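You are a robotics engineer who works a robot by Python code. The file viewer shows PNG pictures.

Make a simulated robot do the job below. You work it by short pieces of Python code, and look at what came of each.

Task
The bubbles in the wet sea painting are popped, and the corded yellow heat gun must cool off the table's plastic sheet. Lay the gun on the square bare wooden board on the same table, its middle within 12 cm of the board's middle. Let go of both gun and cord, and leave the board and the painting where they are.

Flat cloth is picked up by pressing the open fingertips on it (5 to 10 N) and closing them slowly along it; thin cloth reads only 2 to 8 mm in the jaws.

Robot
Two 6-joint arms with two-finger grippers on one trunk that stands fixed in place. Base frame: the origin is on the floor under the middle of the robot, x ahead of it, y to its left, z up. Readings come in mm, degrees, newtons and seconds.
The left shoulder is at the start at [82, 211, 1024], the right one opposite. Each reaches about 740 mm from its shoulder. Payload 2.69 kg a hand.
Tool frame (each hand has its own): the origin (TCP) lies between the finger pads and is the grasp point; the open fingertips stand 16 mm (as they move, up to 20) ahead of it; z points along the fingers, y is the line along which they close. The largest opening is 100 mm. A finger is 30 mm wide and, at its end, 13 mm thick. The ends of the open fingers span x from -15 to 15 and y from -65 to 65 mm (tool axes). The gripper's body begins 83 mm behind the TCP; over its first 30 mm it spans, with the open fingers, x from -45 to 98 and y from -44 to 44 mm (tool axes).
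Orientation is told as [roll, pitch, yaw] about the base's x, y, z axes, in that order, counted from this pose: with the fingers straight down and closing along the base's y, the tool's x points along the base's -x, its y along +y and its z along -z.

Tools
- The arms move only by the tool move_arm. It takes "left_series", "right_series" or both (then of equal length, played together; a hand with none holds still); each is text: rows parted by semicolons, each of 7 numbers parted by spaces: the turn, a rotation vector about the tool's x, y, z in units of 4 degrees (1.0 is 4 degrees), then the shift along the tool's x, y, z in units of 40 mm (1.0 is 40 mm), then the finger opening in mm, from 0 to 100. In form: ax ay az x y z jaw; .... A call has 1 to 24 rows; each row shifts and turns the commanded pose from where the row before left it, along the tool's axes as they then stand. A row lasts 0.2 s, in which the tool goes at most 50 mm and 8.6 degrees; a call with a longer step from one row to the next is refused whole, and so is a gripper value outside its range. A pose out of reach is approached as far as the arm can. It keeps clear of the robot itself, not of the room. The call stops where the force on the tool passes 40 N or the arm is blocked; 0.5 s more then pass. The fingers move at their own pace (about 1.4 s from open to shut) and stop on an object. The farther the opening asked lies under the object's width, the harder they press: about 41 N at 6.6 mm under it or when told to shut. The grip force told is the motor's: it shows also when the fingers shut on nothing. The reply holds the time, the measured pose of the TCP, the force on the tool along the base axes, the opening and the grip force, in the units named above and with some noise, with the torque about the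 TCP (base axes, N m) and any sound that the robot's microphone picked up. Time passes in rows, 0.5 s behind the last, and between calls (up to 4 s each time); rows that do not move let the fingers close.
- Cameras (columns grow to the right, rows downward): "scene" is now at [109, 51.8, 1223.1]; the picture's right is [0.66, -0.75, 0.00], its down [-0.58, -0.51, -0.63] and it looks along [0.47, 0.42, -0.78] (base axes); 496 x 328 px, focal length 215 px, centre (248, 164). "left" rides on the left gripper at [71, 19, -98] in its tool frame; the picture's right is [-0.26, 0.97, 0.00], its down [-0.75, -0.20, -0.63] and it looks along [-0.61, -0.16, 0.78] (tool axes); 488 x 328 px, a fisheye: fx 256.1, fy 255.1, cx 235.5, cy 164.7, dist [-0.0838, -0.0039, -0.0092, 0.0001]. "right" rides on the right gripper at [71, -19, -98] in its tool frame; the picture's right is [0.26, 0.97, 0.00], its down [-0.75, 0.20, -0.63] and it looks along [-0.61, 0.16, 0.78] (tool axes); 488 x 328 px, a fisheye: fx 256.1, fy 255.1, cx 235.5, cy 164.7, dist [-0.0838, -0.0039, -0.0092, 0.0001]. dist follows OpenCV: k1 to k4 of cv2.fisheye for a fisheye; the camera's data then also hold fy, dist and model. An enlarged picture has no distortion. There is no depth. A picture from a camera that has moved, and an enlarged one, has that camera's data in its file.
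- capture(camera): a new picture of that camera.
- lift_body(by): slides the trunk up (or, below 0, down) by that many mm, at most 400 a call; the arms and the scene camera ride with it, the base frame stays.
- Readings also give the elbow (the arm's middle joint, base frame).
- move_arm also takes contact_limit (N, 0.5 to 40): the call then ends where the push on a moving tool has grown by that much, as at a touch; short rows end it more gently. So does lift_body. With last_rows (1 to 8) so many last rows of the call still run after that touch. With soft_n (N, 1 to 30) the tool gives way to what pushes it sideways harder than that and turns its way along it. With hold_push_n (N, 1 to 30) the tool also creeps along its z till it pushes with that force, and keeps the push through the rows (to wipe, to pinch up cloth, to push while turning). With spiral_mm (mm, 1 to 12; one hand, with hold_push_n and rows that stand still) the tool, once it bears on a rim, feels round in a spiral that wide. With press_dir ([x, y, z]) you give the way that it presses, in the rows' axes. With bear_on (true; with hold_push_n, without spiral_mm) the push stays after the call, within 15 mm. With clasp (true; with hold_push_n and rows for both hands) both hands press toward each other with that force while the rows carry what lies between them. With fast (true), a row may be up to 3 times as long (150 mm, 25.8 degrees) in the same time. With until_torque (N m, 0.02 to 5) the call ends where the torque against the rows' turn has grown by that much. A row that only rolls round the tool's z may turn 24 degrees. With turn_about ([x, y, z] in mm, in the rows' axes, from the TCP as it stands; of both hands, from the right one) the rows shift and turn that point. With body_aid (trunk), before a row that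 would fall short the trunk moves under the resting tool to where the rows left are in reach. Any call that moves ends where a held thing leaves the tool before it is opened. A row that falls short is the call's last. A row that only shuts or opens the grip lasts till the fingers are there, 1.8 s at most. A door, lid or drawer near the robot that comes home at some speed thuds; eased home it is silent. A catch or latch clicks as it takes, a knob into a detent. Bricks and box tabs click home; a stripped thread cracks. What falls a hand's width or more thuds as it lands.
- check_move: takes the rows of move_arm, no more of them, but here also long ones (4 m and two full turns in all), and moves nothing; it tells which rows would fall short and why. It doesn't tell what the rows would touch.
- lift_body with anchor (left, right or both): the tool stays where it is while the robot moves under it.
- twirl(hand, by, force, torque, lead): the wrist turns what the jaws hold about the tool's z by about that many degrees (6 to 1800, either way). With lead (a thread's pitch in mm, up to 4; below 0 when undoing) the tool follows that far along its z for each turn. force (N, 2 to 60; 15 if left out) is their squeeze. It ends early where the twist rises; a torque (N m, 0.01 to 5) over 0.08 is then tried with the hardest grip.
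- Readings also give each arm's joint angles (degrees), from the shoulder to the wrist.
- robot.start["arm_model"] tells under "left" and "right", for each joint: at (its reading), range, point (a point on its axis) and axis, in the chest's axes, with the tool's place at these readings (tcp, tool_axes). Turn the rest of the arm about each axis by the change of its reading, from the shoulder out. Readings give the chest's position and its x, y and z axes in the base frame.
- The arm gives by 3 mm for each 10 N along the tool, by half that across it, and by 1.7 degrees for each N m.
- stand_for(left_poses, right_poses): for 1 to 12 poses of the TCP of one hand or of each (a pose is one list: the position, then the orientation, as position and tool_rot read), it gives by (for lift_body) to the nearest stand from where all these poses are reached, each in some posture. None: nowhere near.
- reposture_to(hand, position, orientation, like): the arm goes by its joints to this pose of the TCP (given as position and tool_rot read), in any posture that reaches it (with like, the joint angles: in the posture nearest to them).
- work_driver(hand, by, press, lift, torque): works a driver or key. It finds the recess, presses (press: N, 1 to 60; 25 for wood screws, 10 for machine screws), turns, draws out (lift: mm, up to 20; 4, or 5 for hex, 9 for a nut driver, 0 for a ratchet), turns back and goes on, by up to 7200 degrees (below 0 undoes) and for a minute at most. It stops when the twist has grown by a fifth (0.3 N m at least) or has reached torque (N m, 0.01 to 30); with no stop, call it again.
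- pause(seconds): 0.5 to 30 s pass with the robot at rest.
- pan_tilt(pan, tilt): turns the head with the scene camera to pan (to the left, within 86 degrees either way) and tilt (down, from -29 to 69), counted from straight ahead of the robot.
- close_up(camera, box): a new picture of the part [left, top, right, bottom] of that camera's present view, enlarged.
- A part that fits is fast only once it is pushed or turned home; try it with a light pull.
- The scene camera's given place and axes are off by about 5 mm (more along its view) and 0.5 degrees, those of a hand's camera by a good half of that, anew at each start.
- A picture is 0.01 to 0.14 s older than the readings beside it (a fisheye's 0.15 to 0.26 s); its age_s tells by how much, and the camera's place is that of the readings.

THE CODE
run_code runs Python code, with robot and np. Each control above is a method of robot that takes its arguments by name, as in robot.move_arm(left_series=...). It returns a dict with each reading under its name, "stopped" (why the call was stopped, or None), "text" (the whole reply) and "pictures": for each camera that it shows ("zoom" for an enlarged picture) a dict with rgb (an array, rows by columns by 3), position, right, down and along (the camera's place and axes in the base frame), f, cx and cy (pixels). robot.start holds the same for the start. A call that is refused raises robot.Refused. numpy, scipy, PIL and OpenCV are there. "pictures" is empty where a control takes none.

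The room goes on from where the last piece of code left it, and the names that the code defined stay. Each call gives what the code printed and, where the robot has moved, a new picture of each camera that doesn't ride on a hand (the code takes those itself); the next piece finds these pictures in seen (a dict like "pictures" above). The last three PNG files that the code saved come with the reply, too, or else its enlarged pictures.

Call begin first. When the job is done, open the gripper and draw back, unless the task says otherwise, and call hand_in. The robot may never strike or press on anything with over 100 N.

Request:
begin()

```text
The code runs in /workdir/runs/start0.
time: 0.0
left_position: [189.2, 262.0, 1093.8]
left_tool_rot: [0.0, 0.0, 0.0]
left_force: [-0.1, 0.2, -0.3]
left_wrist_torque: [0.0, -0.02, -0.02]
left_gripper_width: 99.8
left_grasp_force: 0.0
left_joint angles: [37.4, 137.6, 0.0, 117.2, -31.2, 103.0, -150.4]
left_elbow: [15.4, 405.1, 1223.4]
right_position: [543.8, 28.8, 965.1]
right_tool_rot: [0.1, 0.0, 0.0]
right_force: [-0.4, -0.9, -0.2]
right_wrist_torque: [0.02, -0.02, 0.01]
right_gripper_width: 100.2
right_grasp_force: 0.0
right_joint angles: [104.2, 2.2, 0.0, 12.5, -158.3, 110.3, -156.7]
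right_elbow: [350.1, -104.4, 1113.3]
trunk travel left (down, up): [-578.0, 362.0]
chest position: [-0.2, 0.9, 1020.1]
chest axes: [[1.0, 0.0, -0.0001], [0.0, 1.0, -0.0002], [0.0001, 0.0002, 1.0]]
head pan, tilt: [41.3, 50.9]
at 0 s; pictures: scene
```

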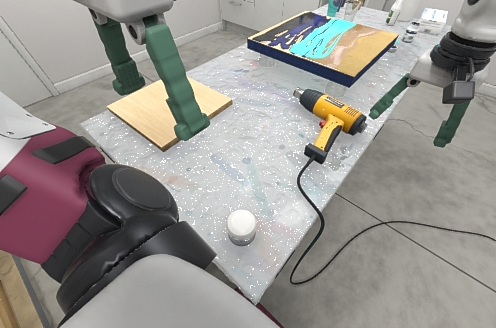

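```python
from PIL import Image
import cv2
print(robot.start.keys())
print(robot.start['arm_model'])
def save(p,name,scale=1):
    im=Image.fromarray(np.asarray(p['rgb']).astype(np.uint8))
    if scale!=1: im=im.resize((int(im.width*scale),int(im.height*scale)),Image.LANCZOS)
    im.save(name)
def info(p): return {k:v for k,v in p.items() if k!='rgb'}
S0=robot.capture(camera='scene')['pictures']['scene']; print(info(S0))
L0=robot.capture(camera='left')['pictures']['left']; print(info(L0))
R0=robot.capture(camera='right')['pictures']['right']; print(info(R0))
save(S0,'s.png',2);save(L0,'l.png',2);save(R0,'r.png',2)
```

```text
dict_keys(['stopped', 'text', 'time', 'left_position', 'left_tool_rot', 'left_force', 'left_wrist_torque', 'left_gripper_width', 'left_grasp_force', 'left_joint angles', 'left_elbow', 'right_position', 'right_tool_rot', 'right_force', 'right_wrist_torque', 'right_gripper_width', 'right_grasp_force', 'right_joint angles', 'right_elbow', 'trunk travel left (down, up)', 'chest position', 'chest axes', 'head pan, tilt', 'pictures', 'arm_model'])
{'left': {'at': [37.4, 137.6, 0.0, 117.19, -31.17, 102.97, -150.39], 'range': [[-66.0, 170.0], [-23.0, 147.0], [0.0, 0.0], [2.0, 144.0], [-164.0, 164.0], [-115.0, 115.0], [-172.0, 172.0]], 'point': [[69.9, 147.9, 0.1], [81.4, 210.9, 3.8], [54.9, 271.8, 59.0], [14.8, 408.8, 203.6], [81.1, 387.5, 243.5], [188.5, 260.9, 279.4], [188.5, 260.9, 224.4]], 'axis': [[0.0, -0.9553, -0.2957], [0.7943, -0.1796, 0.5803], [0.0, 0.0, 0.0], [0.5239, 0.6861, -0.5047], [-0.8471, 0.4819, -0.2241], [0.4945, 0.8692, -0.0003], [0.0005, 0.0001, 1.0]], 'slides': [False, False, False, False, False, False, False], 'tcp': [188.4, 260.9, 74.4], 'tool_axes': [[-1.0, 0.0005, 0.0005], [0.0005, 1.0, -0.0001], [-0.0005, -0.0001, -1.0]]}, 'right':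 {'at': [104.25, 2.23, 0.0, 12.47, -158.29, 110.31, -156.66], 'range': [[-66.0, 170.0], [-23.0, 147.0], [0.0, 0.0], [2.0, 144.0], [-164.0, 164.0], [-115.0, 115.0], [-172.0, 172.0]], 'point': [[69.9, -148.2, 0.0], [88.3, -205.4, 22.6], [169.1, -178.1, 35.7], [350.8, -106.4, 91.6], [427.9, -84.3, 93.8], [543.1, 27.4, 149.4], [543.1, 27.4, 94.4]], 'axis': [[0.0, -0.9554, 0.2954], [0.2463, -0.2863, -0.926], [0.0, 0.0, 0.0], [0.2501, -0.9043, 0.3461], [0.8611, 0.3712, 0.3475], [-0.3962, 0.9182, 0.0009], [0.0001, 0.001, -1.0]], 'slides': [False, False, False, False, False, False, False], 'tcp': [543.2, 27.6, -55.6], 'tool_axes': [[-1.0, 0.0001, -0.0001], [0.0001, 1.0, 0.001], [0.0001, 0.001, -1.0]]}}
{'position': array([ 109. ,   51.8, 1223.1]), 'right': array([ 0.6597, -0.7516,  0.    ]), 'down': array([-0.5837, -0.5124, -0.6299]), 'along': array([ 0.4734,  0.4155, -0.7767]), 'f': 214.8, 'cx': 248.0, 'cy': 164.0, 'age_s': 0.024}
{'position': array([ 118.8,  280.5, 1190.8]), 'right': array([ 0.2583,  0.966 , -0.001 ]), 'down': array([ 0.7515, -0.2003,  0.6287]), 'along': array([ 0.6071, -0.1631, -0.7776]), 'f': 256.1, 'cx': 235.5, 'cy': 164.7, 'fy': 255.1, 'dist': array([-0.0838, -0.0039, -0.0092,  0.0001]), 'model': 'fisheye', 'age_s': 0.24}
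{'position': array([ 471.2,    8.9, 1063.3]), 'right': array([-2.572e-01,  9.664e-01,  1.000e-04]), 'down': array([0.752 , 0.2001, 0.6281]), 'along': array([ 0.607 ,  0.1617, -0.7781]), 'f': 256.1, 'cx': 235.5, 'cy': 164.7, 'fy': 255.1, 'dist': array([-0.0838, -0.0039, -0.0092,  0.0001]), 'model': 'fisheye', 'age_s': 0.207}
at 0 s; pictures: s.png, l.png, r.png
```

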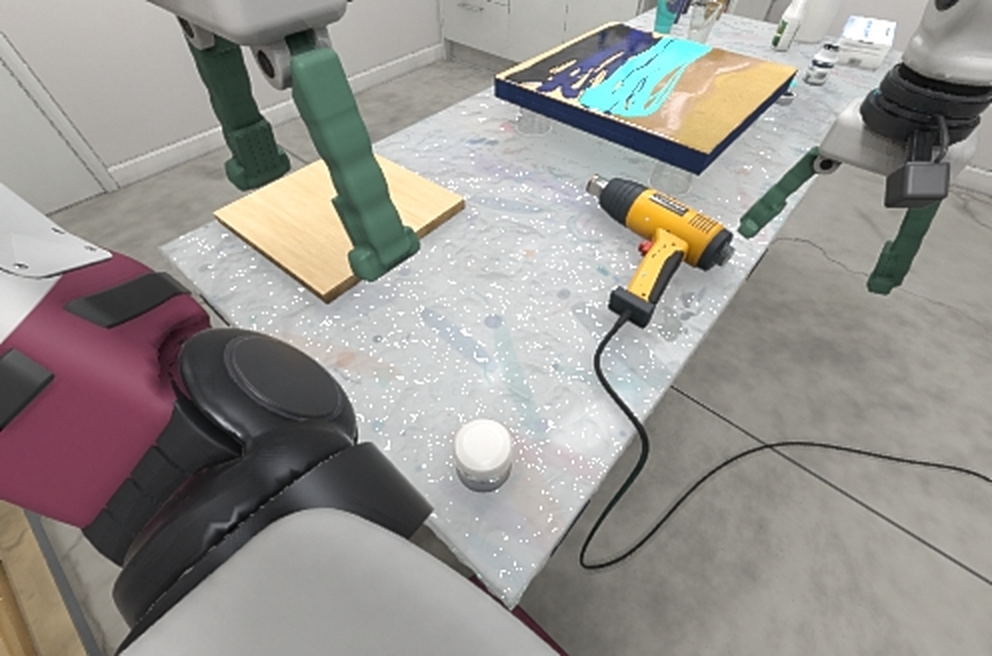

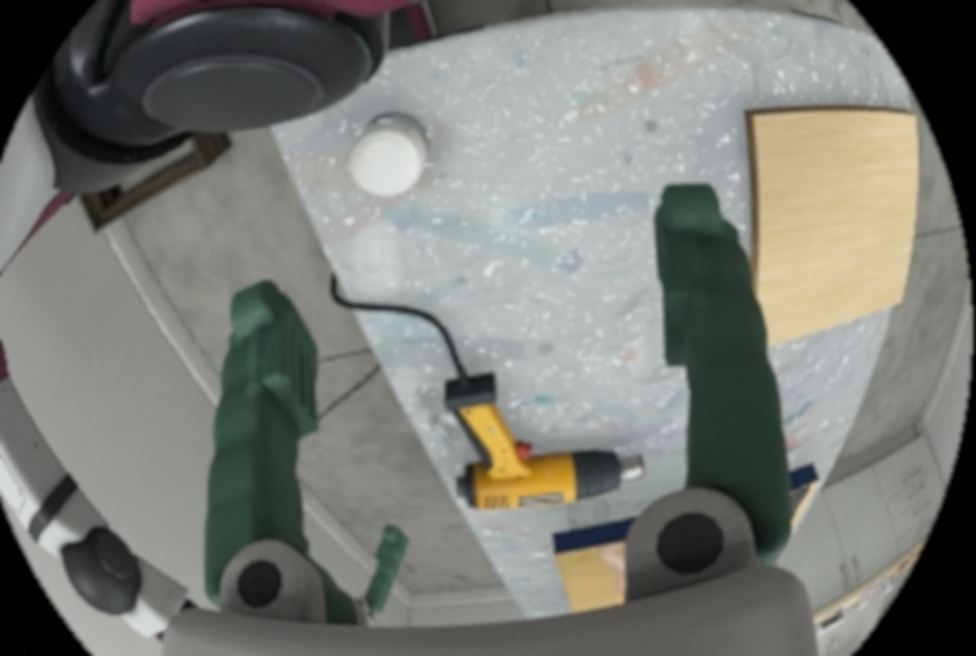

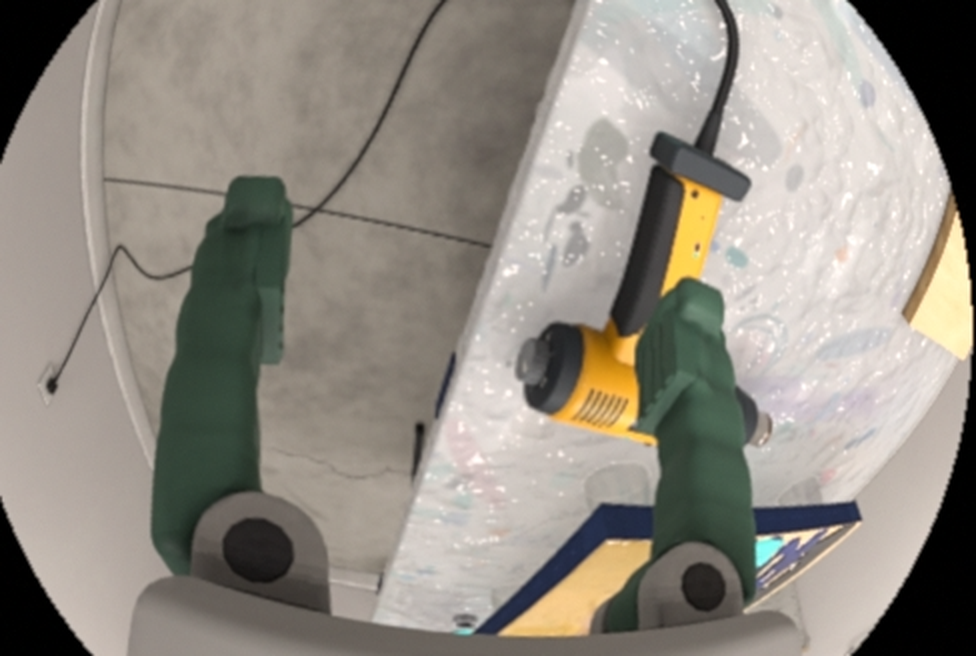

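```python
def ray(p,u,v):
    if p.get('model')=='fisheye':
        K=np.array([[p['f'],0,p['cx']],[0,p['fy'],p['cy']],[0,0,1]])
        x,y=cv2.fisheye.undistortPoints(np.array([[[u,v]]],float),K,np.array(p['dist'],float))[0,0]
    else:
        x=(u-p['cx'])/p['f'];y=(v-p['cy'])/p.get('fy',p['f'])
    d=x*np.array(p['right'])+y*np.array(p['down'])+np.array(p['along'])
    return np.array(p['position'],float),d/np.linalg.norm(d)
def atz(p,u,v,z):
    o,d=ray(p,u,v);return o+d*(z-o[2])/d[2]
def tri(*obs):
    A=np.zeros((3,3));b=np.zeros(3);rs=[]
    for p,u,v in obs:
        o,d=ray(p,u,v);M=np.eye(3)-np.outer(d,d);A+=M;b+=M@o;rs.append((o,M))
    X=np.linalg.solve(A,b)
    return X.round(1),[round(float(np.linalg.norm(M@(X-o))),1) for o,M in rs]
def proj(p,X):
    d=np.array(X,float)-p['position'];c=np.array([d@p['right'],d@p['down'],d@p['along']])
    if p.get('model')=='fisheye':
        r=np.hypot(c[0],c[1]);th=np.arctan2(r,c[2]);k=p['dist']
        td=th*(1+k[0]*th**2+k[1]*th**4+k[2]*th**6+k[3]*th**8)
        return np.array([p['cx']+p['f']*td*c[0]/r,p['cy']+p['fy']*td*c[1]/r])
    return np.array([p['cx']+p['f']*c[0]/c[2],p['cy']+p.get('fy',p['f'])*c[1]/c[2]])
print('board near right corner',tri((S0,327/2,298/2),(L0,750/2,112/2)))
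print('board far right corner',tri((S0,464/2,199/2),(L0,772/2,345/2),(R0,910/2,324/2)))
print('nozzle',tri((S0,591/2,184/2),(L0,642/2,467/2),(R0,768/2,430/2)))
print('cord root',tri((S0,626/2,315/2),(L0,466/2,381/2),(R0,705/2,150/2)))
print('jar top',tri((S0,483/2,445/2),(L0,386/2,163/2)))
Z1=robot.close_up(camera='scene',box=[280,70,390,180])['pictures']['zoom'];save(Z1,'z1.png');print(info(Z1),Z1['rgb'].shape)
Z2=robot.close_up(camera='left',box=[200,160,340,280])['pictures']['zoom'];save(Z2,'z2.png')
Z3=robot.close_up(camera='right',box=[240,40,410,240])['pictures']['zoom'];save(Z3,'z3.png')
```

```text
board near right corner (array([264.1, 515. , 767.9]), [3.0, 3.0])
board far right corner (array([566.1, 545.3, 773.4]), [12.8, 10.2, 4.4])
nozzle (array([713.9, 363.9, 807. ]), [3.1, 0.4, 3.2])
cord root (array([513.2, 170.6, 779.7]), [0.3, 2.2, 1.9])
jar top (array([234.5, 180.5, 814.2]), [1.4, 1.4])
{'position': array([ 109. ,   51.8, 1223.1]), 'right': array([ 0.6597, -0.7516,  0.    ]), 'down': array([-0.5837, -0.5124, -0.6299]), 'along': array([ 0.4734,  0.4155, -0.7767]), 'f': 640.4, 'cx': -11.4, 'cy': 280.3, 'age_s': 0.024} (328, 496, 3)
at 0 s; pictures: z1.png, z2.png, z3.png
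```

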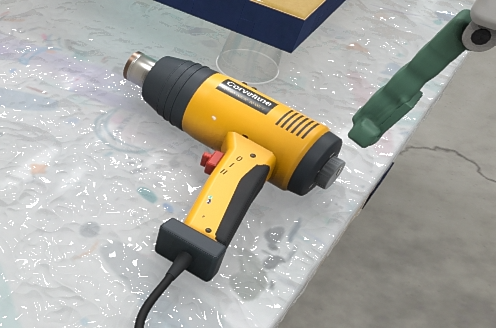

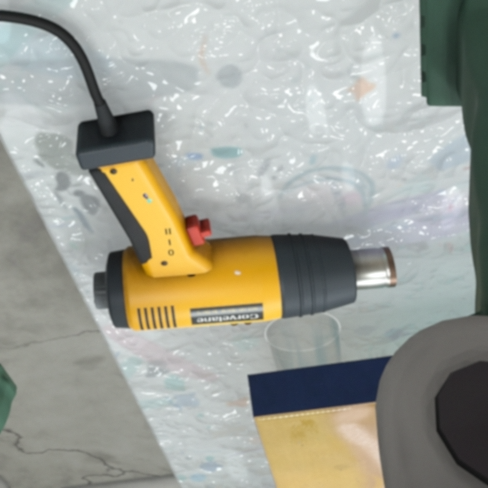

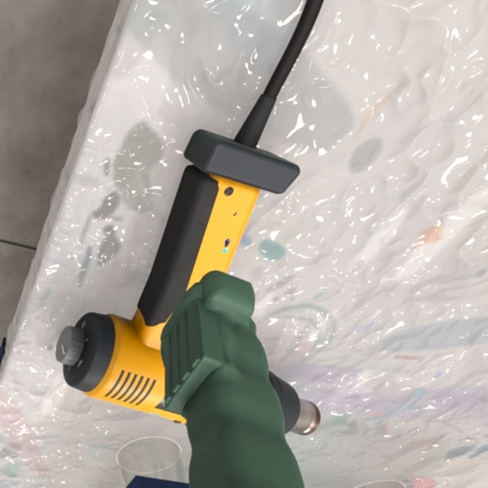

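```python
from scipy.spatial.transform import Rotation as Rot
RB=np.diag([-1.,1,-1])
def Rof(rpy): return Rot.from_euler('xyz',rpy,degrees=True).as_matrix()@RB
def rpyof(R): return Rot.from_matrix(R@RB.T).as_euler('xyz',degrees=True)
ST=dict(robot.start)
def upd(r):
    ST.update({k:v for k,v in r.items() if k!='pictures'});return r
def pose(h): return np.array(ST[h+'_position'],float),Rof(ST[h+'_tool_rot'])
def rows_to(p0,R0_,p1,R1,jaw,step=35,ang=6,n=None):
    rv=Rot.from_matrix(R0_.T@R1).as_rotvec()
    if n is None: n=int(max(1,np.ceil(np.linalg.norm(p1-p0)/step),np.ceil(np.degrees(np.linalg.norm(rv))/ang)))
    out=[];R=R0_.copy()
    for i in range(n):
        s=R.T@((p1-p0)/n)
        out.append(list(np.degrees(rv/n)/4)+list(s/40)+[jaw])
        R=R@Rot.from_rotvec(rv/n).as_matrix()
    return out
def txt(rows): return '; '.join(' '.join('%.4f'%x for x in r) for r in rows)
def brief(r,h):
    print('t',r['time'],'stop',r['stopped'],'pos',r[h+'_position'],'rot',r[h+'_tool_rot'],'F',r[h+'_force'],'T',r[h+'_wrist_torque'],'w',r[h+'_gripper_width'],'g',r[h+'_grasp_force'],'elbow',r[h+'_elbow'],'J',r[h+'_joint angles'])
    for l in r['text'].split('\n'):
        if 'sound' in l.lower() or 'short' in l.lower(): print('  >>',l)
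def go(h,p,rpy=None,jaw=100,step=35,ang=6,check=False,**kw):
    p0,Ra=pose(h);Rb=Ra if rpy is None else Rof(rpy)
    rows=rows_to(p0,Ra,np.array(p,float),Rb,jaw,step,ang)
    if check:
        r=robot.check_move(**{h+'_series':txt(rows[:24])});print(r['text']);return r
    for i in range(0,len(rows),24):
        r=upd(robot.move_arm(**{h+'_series':txt(rows[i:i+24])},**kw));brief(r,h)
        if r['stopped']: break
    return r
for nm,(u,v) in dict(a=(327,298),b=(464,199),c=(215,214)).items(): print(nm,atz(S0,u/2,v/2,770).round())
for nm,(u,v) in dict(a=(752,113),b=(772,345),c=(915,114),d=(902,301)).items(): print(nm,atz(L0,u/2,v/2,770).round())
go('right',[430,-230,1000],[0,0,0],check=True)
go('left',[450,330,1040],[0,0,0],check=True)
```

```text
a [266. 514. 770.]
b [571. 534. 770.]
c [255. 827. 770.]
a [261. 516. 770.]
b [572. 559. 770.]
c [252. 827. 770.]
d [562. 840. 770.]
right hand would fall short: row 1, 2, 3, 4, 5, 6, 7, 8, 9 (row 1: joint 5 at its end (1 is at the shoulder); short by 26.0 mm and 0.0 degrees; the last pose is in reach with the trunk moved by 350.0 mm; with body_aid the robot looks for a place from which the rows are in reach)
left hand would fall short: row 4, 5, 6, 7, 8 (row 4: joint 2, 6 at its end (1 is at the shoulder); short by 13.0 mm and 0.0 degrees; no clear posture reaches the last pose from here; it does with the tool turned by [-21.0, -21.0, 0.0] degrees about the base axes; with body_aid the robot looks for a place from which the rows are in reach)
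at 0 s; pictures: scene
```

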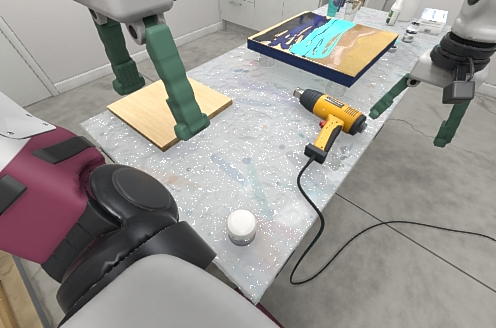

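```python
from scipy.optimize import least_squares
AM=robot.start['arm_model']
def fk(h,q,chest=None):
    m=AM[h];chest=np.array(ST['chest position'] if chest is None else chest,float)
    R=np.eye(3);t=np.zeros(3);pts=[]
    for i in range(7):
        a=np.array(m['axis'][i]);p=np.array(m['point'][i])
        pts.append(R@p+t+chest)
        if np.linalg.norm(a)<.1: continue
        Ri=Rot.from_rotvec(a/np.linalg.norm(a)*np.radians(q[i]-m['at'][i])).as_matrix()
        t=R@(p-Ri@p)+t;R=R@Ri
    return R@np.array(m['tcp'])+t+chest,R@np.array(m['tool_axes']).T,pts
idx=[0,1,3,4,5,6]
def ik1(h,p,R,q0,chest=None):
    rg=np.array(AM[h]['range'])[idx]
    def f(x):
        q=np.zeros(7);q[idx]=x;P,Q,_=fk(h,q,chest)
        return np.r_[P-p,Rot.from_matrix(R.T@Q).as_rotvec()*300]
    x0=np.clip(np.array(q0)[idx],rg[:,0]+.01,rg[:,1]-.01)
    s=least_squares(f,x0,bounds=(rg[:,0],rg[:,1]),max_nfev=40)
    q=np.zeros(7);q[idx]=s.x;return q,np.linalg.norm(s.fun)
def ikall(h,p,rpy,chest=None,n=16):
    rg=np.array(AM[h]['range']);rng=np.random.default_rng(0);out=[]
    for i in range(n):
        q,e=ik1(h,np.array(p,float),Rof(rpy),rng.uniform(rg[:,0],rg[:,1]),chest)
        if e<1 and not any(np.abs(q-o).max()<3 for o in out): out.append(q)
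    return out
print(fk('left',ST['left_joint angles'])[:2])
import time;t0=time.time()
for cz in (1020,1120,1220):
  for p,rpy in (([620,190,790],[0,0,0]),([690,220,790],[0,0,90]),([690,220,790],[0,0,-90]),([450,650,810],[0,0,0]),([450,650,810],[0,0,90]),([450,650,810],[0,0,-90])):
    print(cz,p,rpy,[q.round().tolist() for q in ikall('left',p,rpy,[0,1,cz],8)])
print(time.time()-t0)
```

```text
(array([ 188.13572706,  261.93720304, 1094.43672833]), array([[-9.99999703e-01,  6.45437968e-04, -8.22523291e-04],
       [ 6.44817151e-04,  9.99999681e-01,  6.93860108e-04],
       [ 8.23020829e-04,  6.93579310e-04, -9.99999551e-01]]))
1020 [620, 190, 790] [0, 0, 0] []
1020 [690, 220, 790] [0, 0, 90] []
1020 [690, 220, 790] [0, 0, -90] []
1020 [450, 650, 810] [0, 0, 0] []
1020 [450, 650, 810] [0, 0, 90] []
1020 [450, 650, 810] [0, 0, -90] []
1120 [620, 190, 790] [0, 0, 0] []
1120 [690, 220, 790] [0, 0, 90] []
1120 [690, 220, 790] [0, 0, -90] []
1120 [450, 650, 810] [0, 0, 0] []
1120 [450, 650, 810] [0, 0, 90] []
1120 [450, 650, 810] [0, 0, -90] []
1220 [620, 190, 790] [0, 0, 0] []
1220 [690, 220, 790] [0, 0, 90] []
1220 [690, 220, 790] [0, 0, -90] []
1220 [450, 650, 810] [0, 0, 0] []
1220 [450, 650, 810] [0, 0, 90] []
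1220 [450, 650, 810] [0, 0, -90] []
7.061943531036377
at 0 s; pictures: none, as the robot has not moved
```

```python
def grid(p,name,scale=2,stepg=50):
    im=cv2.resize(np.ascontiguousarray(p['rgb']).astype(np.uint8),None,fx=scale,fy=scale,interpolation=cv2.INTER_CUBIC)
    Image.fromarray(im).save(name)
Z1=robot.close_up(camera='scene',box=[280,80,380,170])['pictures']['zoom']
grid(Z1,'z1.png');grid(Z2,'z2.png');grid(Z3,'z3.png')
print(info(Z1));print(info(Z2));print(info(Z3))
```

```text
{'position': array([ 109. ,   51.8, 1223.1]), 'right': array([ 0.6597, -0.7516,  0.    ]), 'down': array([-0.5837, -0.5124, -0.6299]), 'along': array([ 0.4734,  0.4155, -0.7767]), 'f': 782.7, 'cx': -50.8, 'cy': 306.1, 'age_s': 0.024}
{'position': array([ 118.8,  280.5, 1190.8]), 'right': array([ 0.2583,  0.966 , -0.001 ]), 'down': array([ 0.7515, -0.2003,  0.6287]), 'along': array([ 0.6071, -0.1631, -0.7776]), 'f': 759.2, 'cx': 116.3, 'cy': 45.5, 'age_s': 0.24}
{'position': array([ 471.2,    8.9, 1063.3]), 'right': array([-2.572e-01,  9.664e-01,  1.000e-04]), 'down': array([0.752 , 0.2001, 0.6281]), 'along': array([ 0.607 ,  0.1617, -0.7781]), 'f': 425.8, 'cx': 18.1, 'cy': 318.2, 'age_s': 0.207}
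at 0 s; pictures: z1.png, z2.png, z3.png
```

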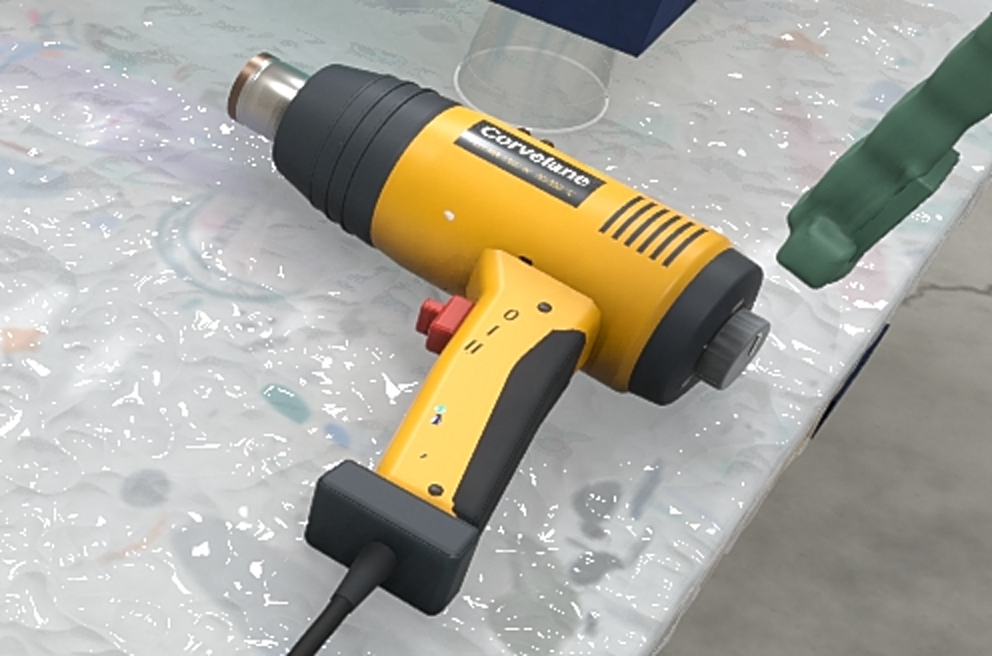

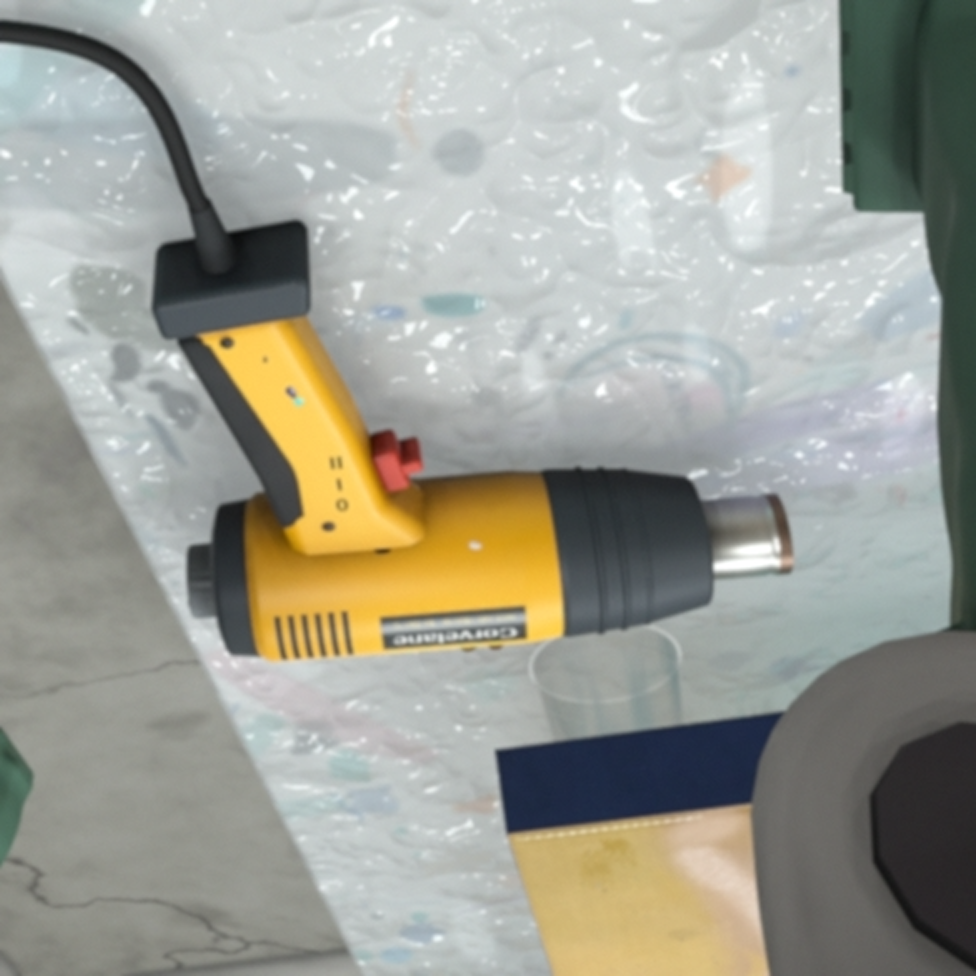

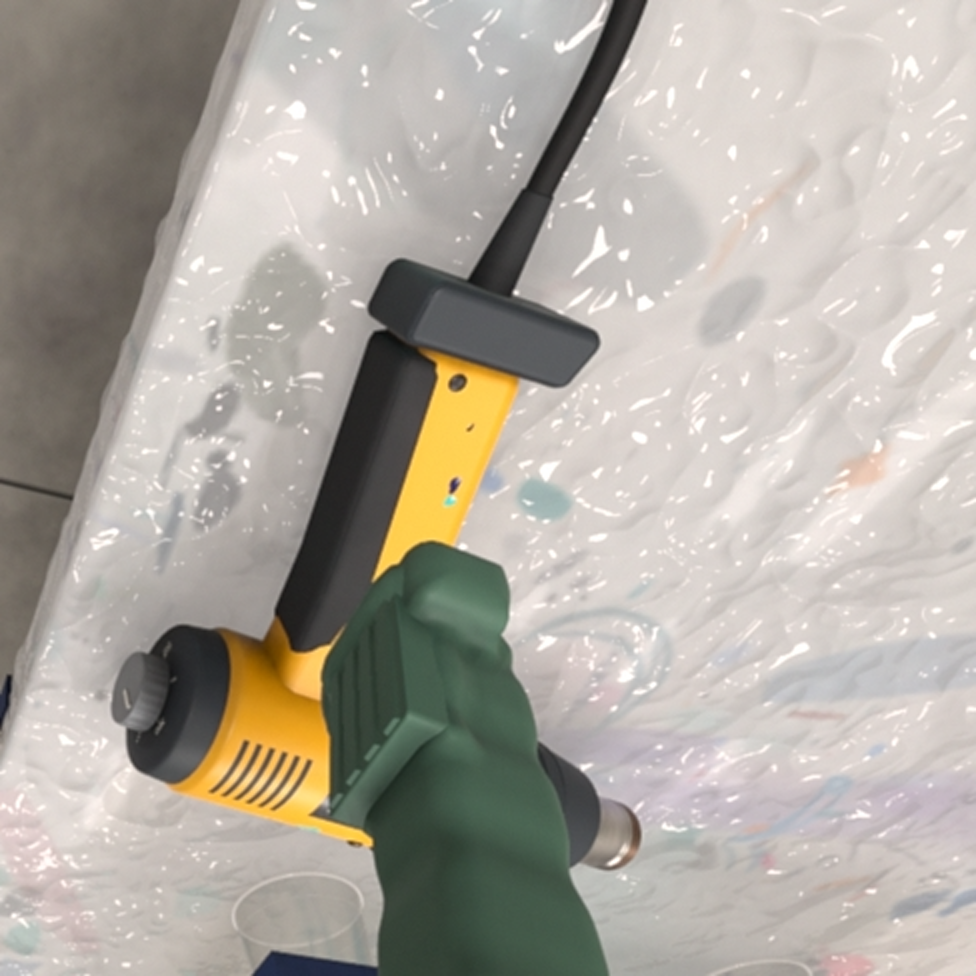

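```python
def T(a=None,b=None,c=None):
    return tri(*[(p,x[0]/2-.25,x[1]/2-.25) for p,x in zip((Z1,Z2,Z3),(a,b,c)) if x])
print('screw low',T((435,490),(226,343),(457,382)))
print('paint',T((439,410),(298,401),(450,501)))
print('screw up',T((544,307),(328,526)))
print('switch tip',T((424,315),(417,458)))
print('white dot',T((449,215),(475,546)))
print('nozzle',T((250,88),(783,534),(622,836)))
print('knob',T((748,351),(192,580),(124,690)))
print('cordroot',T((378,556),(218,262),(493,285)))
print('teal spot (table)',T((287,402),(452,303),(543,498)))
print('grey spot (table)',T((146,487),(459,152),(731,310)))
print('cup',T((531,88),(606,662),(298,912)))
print('painting corner low',T((637,56),(497,751),(271,952)))
print('label',T((480,120),(526,640)),T((577,207),(382,618)))
print('vent',T((667,266),(277,617),(212,793)))
for n,uv in dict(barrel_near=(543,470),barrel_far=(566,637),rear_near=(222,505),rear_far=(235,654),hfront=(345,385),hback=(225,415)).items(): print(n,atz(Z2,uv[0]/2,uv[1]/2,795).round())
```

```text
screw low (array([539.7, 165.4, 802.7]), [1.0, 0.6, 0.5])
paint (array([576.9, 184.8, 805.1]), [1.1, 0.9, 0.7])
screw up (array([644.6, 180.1, 815.8]), [0.1, 0.1])
switch tip (array([632.5, 221.2, 797.4]), [0.9, 0.9])
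white dot (array([669.9, 236.8, 818.3]), [0.4, 0.4])
nozzle (array([717.4, 364. , 804.1]), [1.9, 0.3, 2.2])
knob (array([695.7, 108.3, 798.1]), [2.7, 1.8, 1.5])
cordroot (array([513.4, 169.2, 785.6]), [1.0, 0.6, 0.5])
teal spot (table) (array([583.9, 249. , 763.2]), [0.9, 0.9, 0.4])
grey spot (table) (array([503. , 265.2, 763.9]), [0.7, 0.8, 0.2])
cup (array([870.2, 280.7, 764. ]), [2.0, 1.2, 1.5])
painting corner low (array([816.5, 223. , 830.6]), [2.5, 1.2, 1.5])
label (array([707.3, 249.2, 840.6]), [1.0, 1.0]) (array([685.9, 192.9, 834.9]), [0.4, 0.4])
vent (array([708.4, 149.3, 819.2]), [8.8, 7.8, 12.1])
barrel_near [659. 271. 795.]
barrel_far [789. 264. 795.]
rear_near [648. 134. 795.]
rear_far [763. 109. 795.]
hfront [584. 202. 795.]
hback [590. 151. 795.]
at 0 s; pictures: none, as the robot has not moved
```

```python
for n,uv,z in (('front0',(305,322),792),('front1',(370,432),796),('back0',(180,340),792),('back1',(262,490),796),('sw0',(372,436),804),('sw1',(392,431),804),('sw2',(392,490),806),('sw3',(422,440),800)): print(n,atz(Z2,uv[0]/2,uv[1]/2,z).round())
for n,uv,z in (('front0',(378,468),796),('front1',(438,358),798),('back0',(482,525),792),('back1',(583,365),796),('sw0',(440,352),800),('sw1',(452,334),806)): print('scene',n,atz(Z1,uv[0]/2,uv[1]/2,z).round())
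for n,uv,z in (('front0',(517,380),803),('front1',(460,540),805),('back0',(373,333),778),('back1',(277,610),783)): print('right',n,atz(Z3,uv[0]/2,uv[1]/2,z).round())
for cz in (1020,1120):
  for p,rpy in (([590,178,790],[0,-15,9]),([590,178,790],[0,-25,9]),([570,178,880],[0,-20,9]),([420,610,810],[0,-20,55]),([420,610,870],[0,-20,55])):
    print(cz,p,rpy,[q.round().tolist() for q in ikall('left',p,rpy,[0,1,cz],10)])
```

```text
front0 [548. 194. 792.]
front1 [615. 206. 796.]
back0 [545. 145. 792.]
back1 [641. 153. 796.]
sw0 [607. 207. 804.]
sw1 [606. 216. 804.]
sw2 [641. 209. 806.]
sw3 [620. 226. 800.]
scene front0 [542. 190. 796.]
scene front1 [610. 203. 798.]
scene back0 [546. 147. 792.]
scene back1 [648. 158. 796.]
scene sw0 [612. 203. 800.]
scene sw1 [618. 203. 806.]
right front0 [535. 183. 803.]
right front1 [591. 197. 805.]
right back0 [539. 143. 778.]
right back1 [651. 160. 783.]
1020 [590, 178, 790] [0, -15, 9] []
1020 [590, 178, 790] [0, -25, 9] []
1020 [570, 178, 880] [0, -20, 9] []
1020 [420, 610, 810] [0, -20, 55] [[20.0, 77.0, 0.0, 61.0, -120.0, 84.0, -149.0]]
1020 [420, 610, 870] [0, -20, 55] [[26.0, 82.0, 0.0, 60.0, -119.0, 91.0, -150.0]]
1120 [590, 178, 790] [0, -15, 9] []
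1120 [590, 178, 790] [0, -25, 9] []
1120 [570, 178, 880] [0, -20, 9] []
1120 [420, 610, 810] [0, -20, 55] [[17.0, 67.0, 0.0, 54.0, -127.0, 73.0, -151.0]]
1120 [420, 610, 870] [0, -20, 55] [[18.0, 73.0, 0.0, 59.0, -123.0, 80.0, -149.0]]
at 0 s; pictures: none, as the robot has not moved
```

```python
for cz in (1020,1120):
  for p,rpy in (([585,176,790],[0,10,189]),([585,176,790],[0,20,189]),([585,176,790],[0,30,189]),([560,172,880],[0,20,189]),([420,610,810],[0,20,235]),([420,610,870],[0,20,235]),([420,610,810],[0,20,215]),([420,610,810],[0,30,235])):
    print(cz,p,rpy,[q.round().tolist() for q in ikall('left',p,rpy,[0,1,cz],10)])
for p,rpy in (([400,-200,1000],[0,0,60]),([380,-250,980],[0,-15,70]),([400,-150,960],[0,-10,60]),([300,-300,1000],[0,0,0])):
    print('R',p,rpy,[q.round().tolist() for q in ikall('right',p,rpy,[0,1,1020],10)])
```

```text
1020 [585, 176, 790] [0, 10, 189] [[57.0, 18.0, 0.0, 64.0, -163.0, 110.0, 17.0], [56.0, 2.0, 0.0, 70.0, 5.0, -114.0, -155.0]]
1020 [585, 176, 790] [0, 20, 189] [[50.0, -1.0, 0.0, 81.0, -3.0, -110.0, -158.0]]
1020 [585, 176, 790] [0, 30, 189] [[44.0, -5.0, 0.0, 89.0, -12.0, -102.0, -161.0]]
1020 [560, 172, 880] [0, 20, 189] []
1020 [420, 610, 810] [0, 20, 235] [[17.0, 70.0, 0.0, 86.0, 53.0, -93.0, -126.0], [20.0, 77.0, 0.0, 61.0, -120.0, 84.0, 31.0]]
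1020 [420, 610, 870] [0, 20, 235] [[22.0, 76.0, 0.0, 87.0, 59.0, -99.0, -126.0], [26.0, 82.0, 0.0, 60.0, -119.0, 91.0, 30.0], [-59.0, 136.0, 0.0, 59.0, -25.0, 44.0, 15.0]]
1020 [420, 610, 810] [0, 20, 215] [[12.0, 75.0, 0.0, 87.0, 64.0, -84.0, -145.0], [16.0, 79.0, 0.0, 58.0, -109.0, 78.0, 8.0]]
1020 [420, 610, 810] [0, 30, 235] [[8.0, 71.0, 0.0, 96.0, 45.0, -86.0, -118.0], [11.0, 81.0, 0.0, 73.0, -122.0, 75.0, 42.0], [-66.0, 138.0, 0.0, 70.0, -33.0, 20.0, 27.0]]
1120 [585, 176, 790] [0, 10, 189] [[49.0, -1.0, 0.0, 59.0, 1.0, -97.0, -157.0]]
1120 [585, 176, 790] [0, 20, 189] [[42.0, -4.0, 0.0, 71.0, -7.0, -92.0, -158.0]]
1120 [585, 176, 790] [0, 30, 189] [[35.0, -8.0, 0.0, 78.0, -14.0, -83.0, -160.0]]
1120 [560, 172, 880] [0, 20, 189] [[45.0, -4.0, 0.0, 88.0, -7.0, -112.0, -159.0]]
1120 [420, 610, 810] [0, 20, 235] [[14.0, 57.0, 0.0, 77.0, 40.0, -83.0, -131.0], [17.0, 67.0, 0.0, 54.0, -127.0, 73.0, 29.0]]
1120 [420, 610, 870] [0, 20, 235] [[15.0, 65.0, 0.0, 84.0, 48.0, -90.0, -128.0], [18.0, 73.0, 0.0, 59.0, -123.0, 80.0, 31.0]]
1120 [420, 610, 810] [0, 20, 215] [[11.0, 61.0, 0.0, 78.0, 50.0, -77.0, -151.0], [14.0, 68.0, 0.0, 52.0, -116.0, 68.0, 4.0]]
1120 [420, 610, 810] [0, 30, 235] [[7.0, 55.0, 0.0, 86.0, 30.0, -77.0, -124.0], [9.0, 68.0, 0.0, 67.0, -132.0, 66.0, 40.0]]
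R [400, -200, 1000] [0, 0, 60] []
R [380, -250, 980] [0, -15, 70] []
R [400, -150, 960] [0, -10, 60] []
R [300, -300, 1000] [0, 0, 0] [[5.0, 138.0, 0.0, 113.0, -43.0, 78.0, -163.0]]
at 0 s; pictures: none, as the robot has not moved
```

```python
r=upd(robot.lift_body(by=140));brief(r,'left');brief(r,'right');print(r['chest position'])
for p,rpy in (([520,-170,980],[0,-20,80]),([500,-170,1000],[0,-15,75]),([480,-170,950],[0,-20,70]),([540,-150,950],[0,-25,80])):
    print('R',p,rpy,[q.round().tolist() for q in ikall('right',p,rpy,None,12)])
for p,rpy in (([540,170,950],[0,15,189]),([540,170,920],[0,15,189]),([585,176,790],[0,15,189])):
    print('L',p,rpy,[q.round().tolist() for q in ikall('left',p,rpy,None,12)])
```

```text
t 2.2 stop None pos [189.5, 261.3, 1233.5] rot [-0.1, 0.1, 0.0] F [0.4, 0.4, -0.1] T [0.01, 0.0, 0.01] w 99.8 g 0.0 elbow [16.2, 407.8, 1362.4] J [37.5, 137.5, 0.0, 117.1, -31.2, 103.1, -150.3]
t 2.2 stop None pos [544.3, 29.1, 1103.2] rot [0.1, 0.0, 0.0] F [0.5, 0.0, 0.3] T [0.04, 0.01, -0.02] w 100.2 g 0.0 elbow [349.1, -105.3, 1253.6] J [105.0, 2.2, 0.0, 11.0, -158.2, 109.5, -156.9]
[2.0, 0.4, 1158.6]
R [520, -170, 980] [0, -20, 80] []
R [500, -170, 1000] [0, -15, 75] []
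R [480, -170, 950] [0, -20, 70] []
R [540, -150, 950] [0, -25, 80] [[50.0, 25.0, 0.0, 68.0, -129.0, 109.0, 117.0]]
L [540, 170, 950] [0, 15, 189] []
L [540, 170, 920] [0, 15, 189] []
L [585, 176, 790] [0, 15, 189] [[43.0, -3.0, 0.0, 60.0, -4.0, -87.0, -157.0]]
at 2 s; pictures: scene
```

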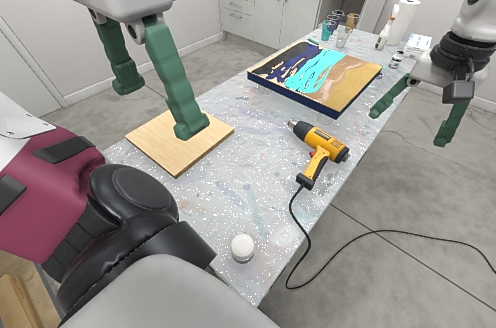

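```python
r=upd(robot.lift_body(by=120));print(r['chest position'])
sol=ikall('right',[540,-170,1030],[0,-25,80],None,12);print(sol)
solL=ikall('left',[555,171,960],[0,15,189],None,12);print(solL)
r=upd(robot.reposture_to(hand='right',position=[540,-170,1030],orientation=[0,-25,80],like=[float(x) for x in sol[0]]));brief(r,'right');print(r['chest position'])
R1=robot.capture(camera='right')['pictures']['right'];save(R1,'r.png',2)
```

```text
[1.2, 0.7, 1279.9]
[array([  46.01425758,   26.26359113,    0.        ,   65.25865322,
       -129.57190903,  104.37362846,  110.71179519])]
[array([  39.85548989,   -5.30982397,    0.        ,   78.43865506,
         -6.40375941, -102.27963854, -158.97708039])]
t 9.2 stop None pos [540.0, -170.2, 1028.7] rot [0.2, -25.1, 80.1] F [-0.1, 0.2, 0.0] T [-0.03, 0.01, -0.03] w 100.2 g 0.1 elbow [308.7, -306.4, 1132.4] J [46.3, 26.2, 0.0, 64.6, -129.5, 104.2, 110.3]
[-0.9, -1.2, 1280.2]
at 9 s; pictures: scene, r.png
```

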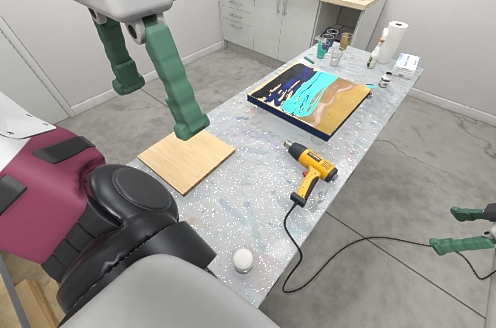

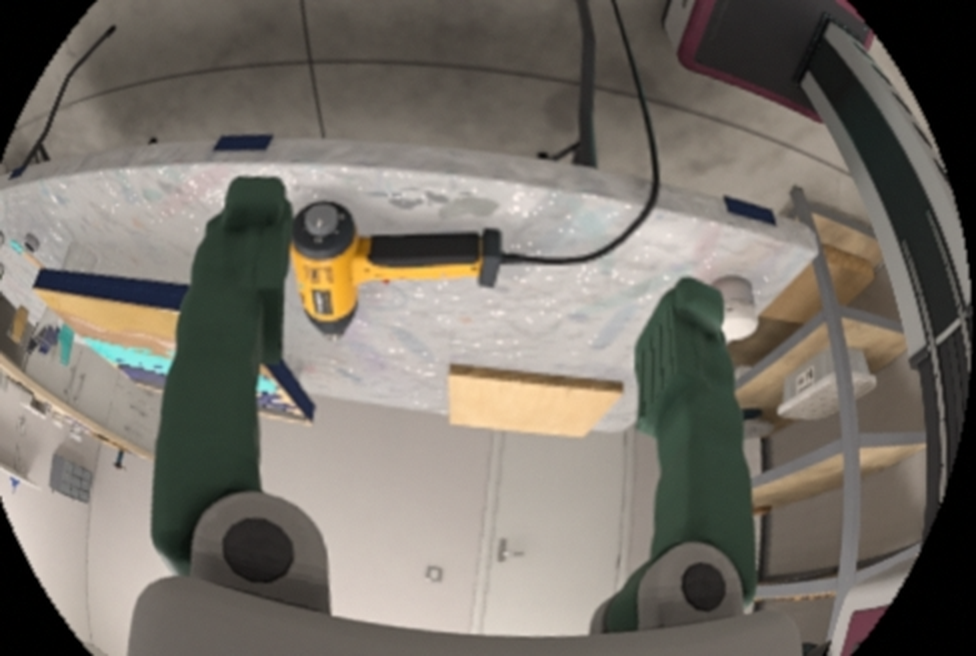

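```python
S1=seen['scene']
ZB=robot.close_up(camera='scene',box=[125,115,250,205])['pictures']['zoom'];grid(ZB,'zb.png')
ZBR=robot.close_up(camera='right',box=[210,160,330,240])['pictures']['zoom'];grid(ZBR,'zbr.png')
r=upd(robot.pan_tilt(pan=85,tilt=25));S2=robot.capture(camera='scene')['pictures']['scene'];save(S2,'s.png',2)
r=upd(robot.pan_tilt(pan=35,tilt=55))
```

```text
at 12 s; pictures: scene, zb.png, zbr.png, s.png
```

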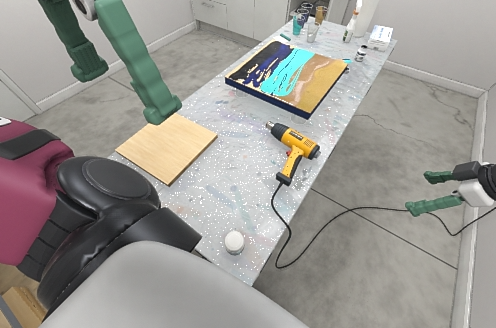

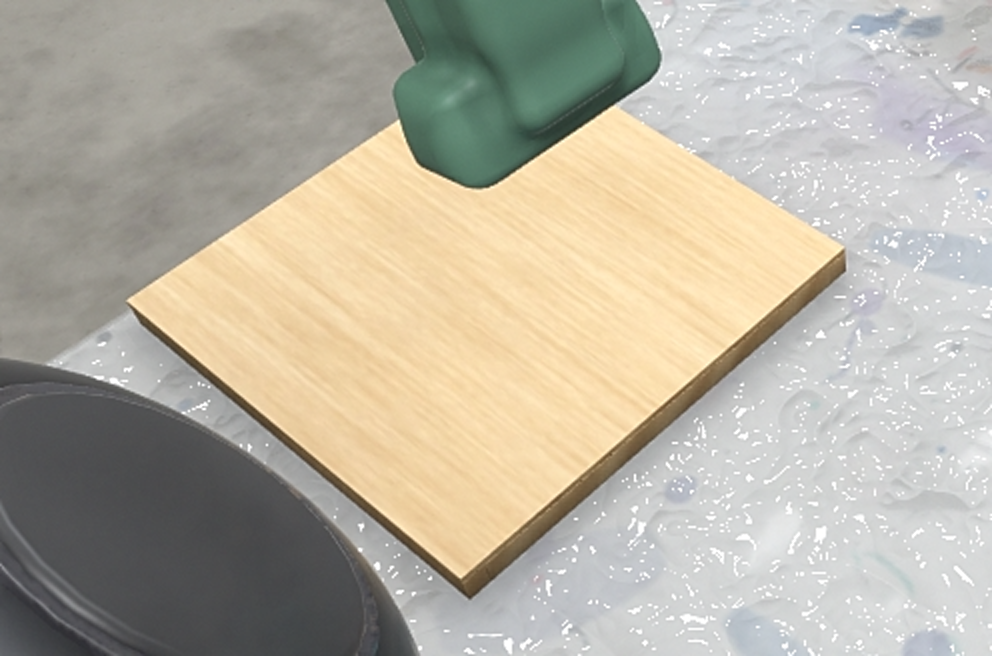

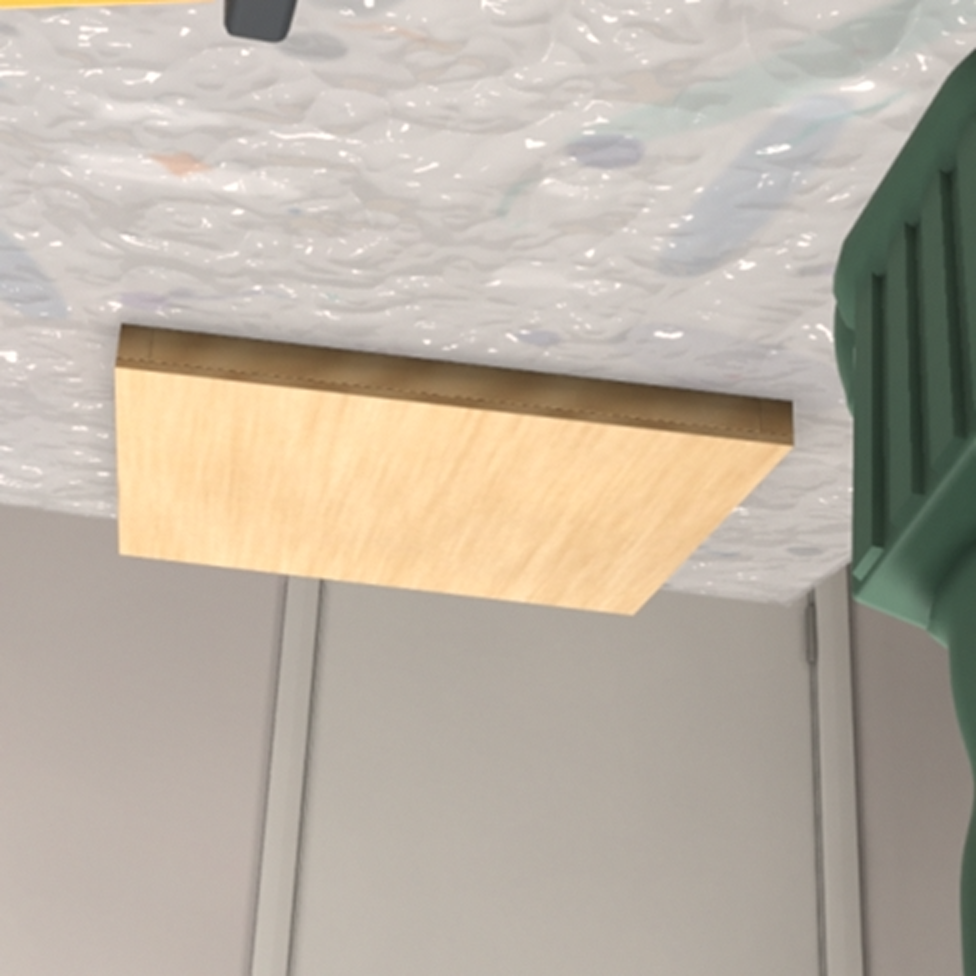

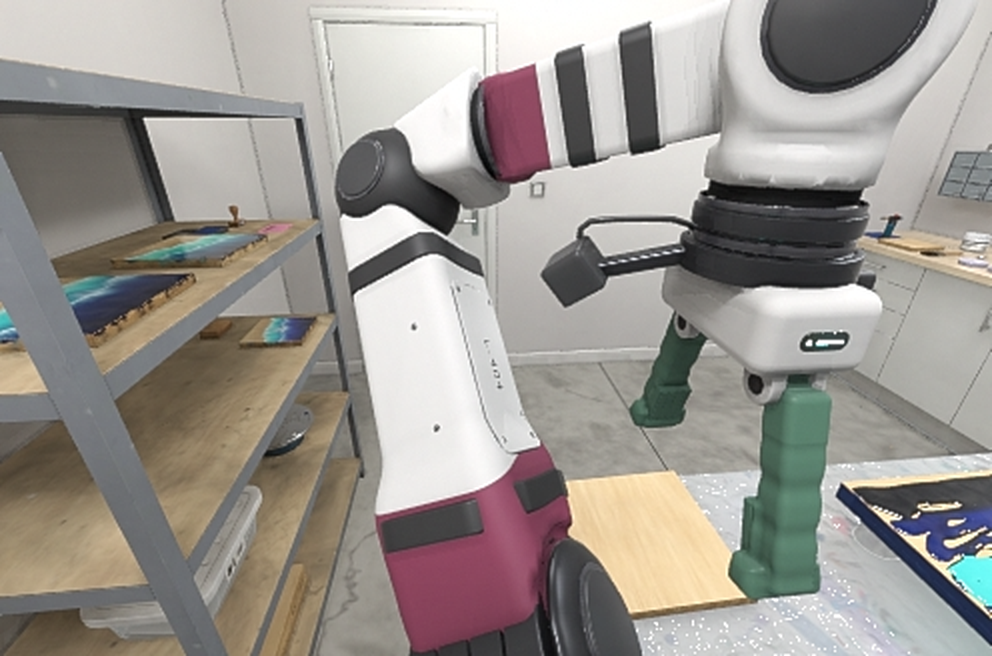

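```python
h=lambda x:x/2-.25
ca=tri((ZB,h(467),h(577)),(ZBR,h(793),h(445)));cb=tri((ZB,h(845),h(250)),(ZBR,h(116),h(366)));cc=tri((ZB,h(127),h(302)),(ZBR,h(634),h(614)))
print(ca,cb,cc, tri((ZB,h(469),h(598)),(ZBR,h(792),h(402))))
BC=(cb[0]+cc[0])/2;print('board centre',BC,np.linalg.norm(cb[0]-ca[0]),np.linalg.norm(cc[0]-ca[0]))
print('shelf foot',atz(S2,362/2,478/2,0).round())
qa=np.array(ST['left_joint angles']);qb=solL[0]
for s in np.linspace(0,1,9):
    P,Q,pts=fk('left',qa+(qb-qa)*s);print(P.round(),pts[3].round(),pts[5].round())
r=upd(robot.reposture_to(hand='left',position=[555,171,960],orientation=[0,15,189-360],like=[float(x) for x in qb]));brief(r,'left');print(r['chest position'])
L1=robot.capture(camera='left')['pictures']['left'];save(L1,'l.png',2)
R1=robot.capture(camera='right')['pictures']['right'];save(R1,'r.png',2)
```

```text
(array([259.8, 505.2, 788.6]), [5.1, 5.1]) (array([558.2, 522. , 783.7]), [3.0, 3.0]) (array([246.6, 807.2, 787.4]), [3.7, 3.7]) (array([257.9, 509. , 766.5]), [4.7, 4.7])
board centre [402.4  664.6  785.55] 298.91271301167507 302.2907209955344
shelf foot [-443. 1713.    0.]
[ 188.  260. 1355.] [  14.  408. 1484.] [ 188.  260. 1560.]
[ 279.  206. 1392.] [  64.  459. 1430.] [ 219.  319. 1552.]
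[ 354.  194. 1475.] [ 119.  485. 1365.] [ 261.  371. 1523.]
[ 429.  253. 1546.] [ 173.  484. 1294.] [ 313.  406. 1474.]
[ 516.  354. 1539.] [ 220.  456. 1224.] [ 369.  417. 1411.]
[ 603.  431. 1431.] [ 257.  403. 1162.] [ 423.  398. 1338.]
[ 657.  424. 1252.] [ 280.  332. 1113.] [ 468.  347. 1266.]
[ 643.  323. 1073.] [ 285.  248. 1083.] [ 496.  265. 1203.]
[553. 169. 960.] [ 273.  160. 1074.] [ 501.  161. 1158.]
t 18.8 stop None pos [556.3, 170.9, 960.3] rot [-0.1, 15.0, -171.0] F [0.8, -0.1, 0.3] T [0.0, -0.01, 0.01] w 99.8 g 0.0 elbow [271.2, 163.0, 1075.9] J [40.1, -5.2, 0.0, 77.9, -6.4, -102.0, -159.0]
[-0.6, -1.2, 1280.5]
at 19 s; pictures: scene, l.png, r.png
```

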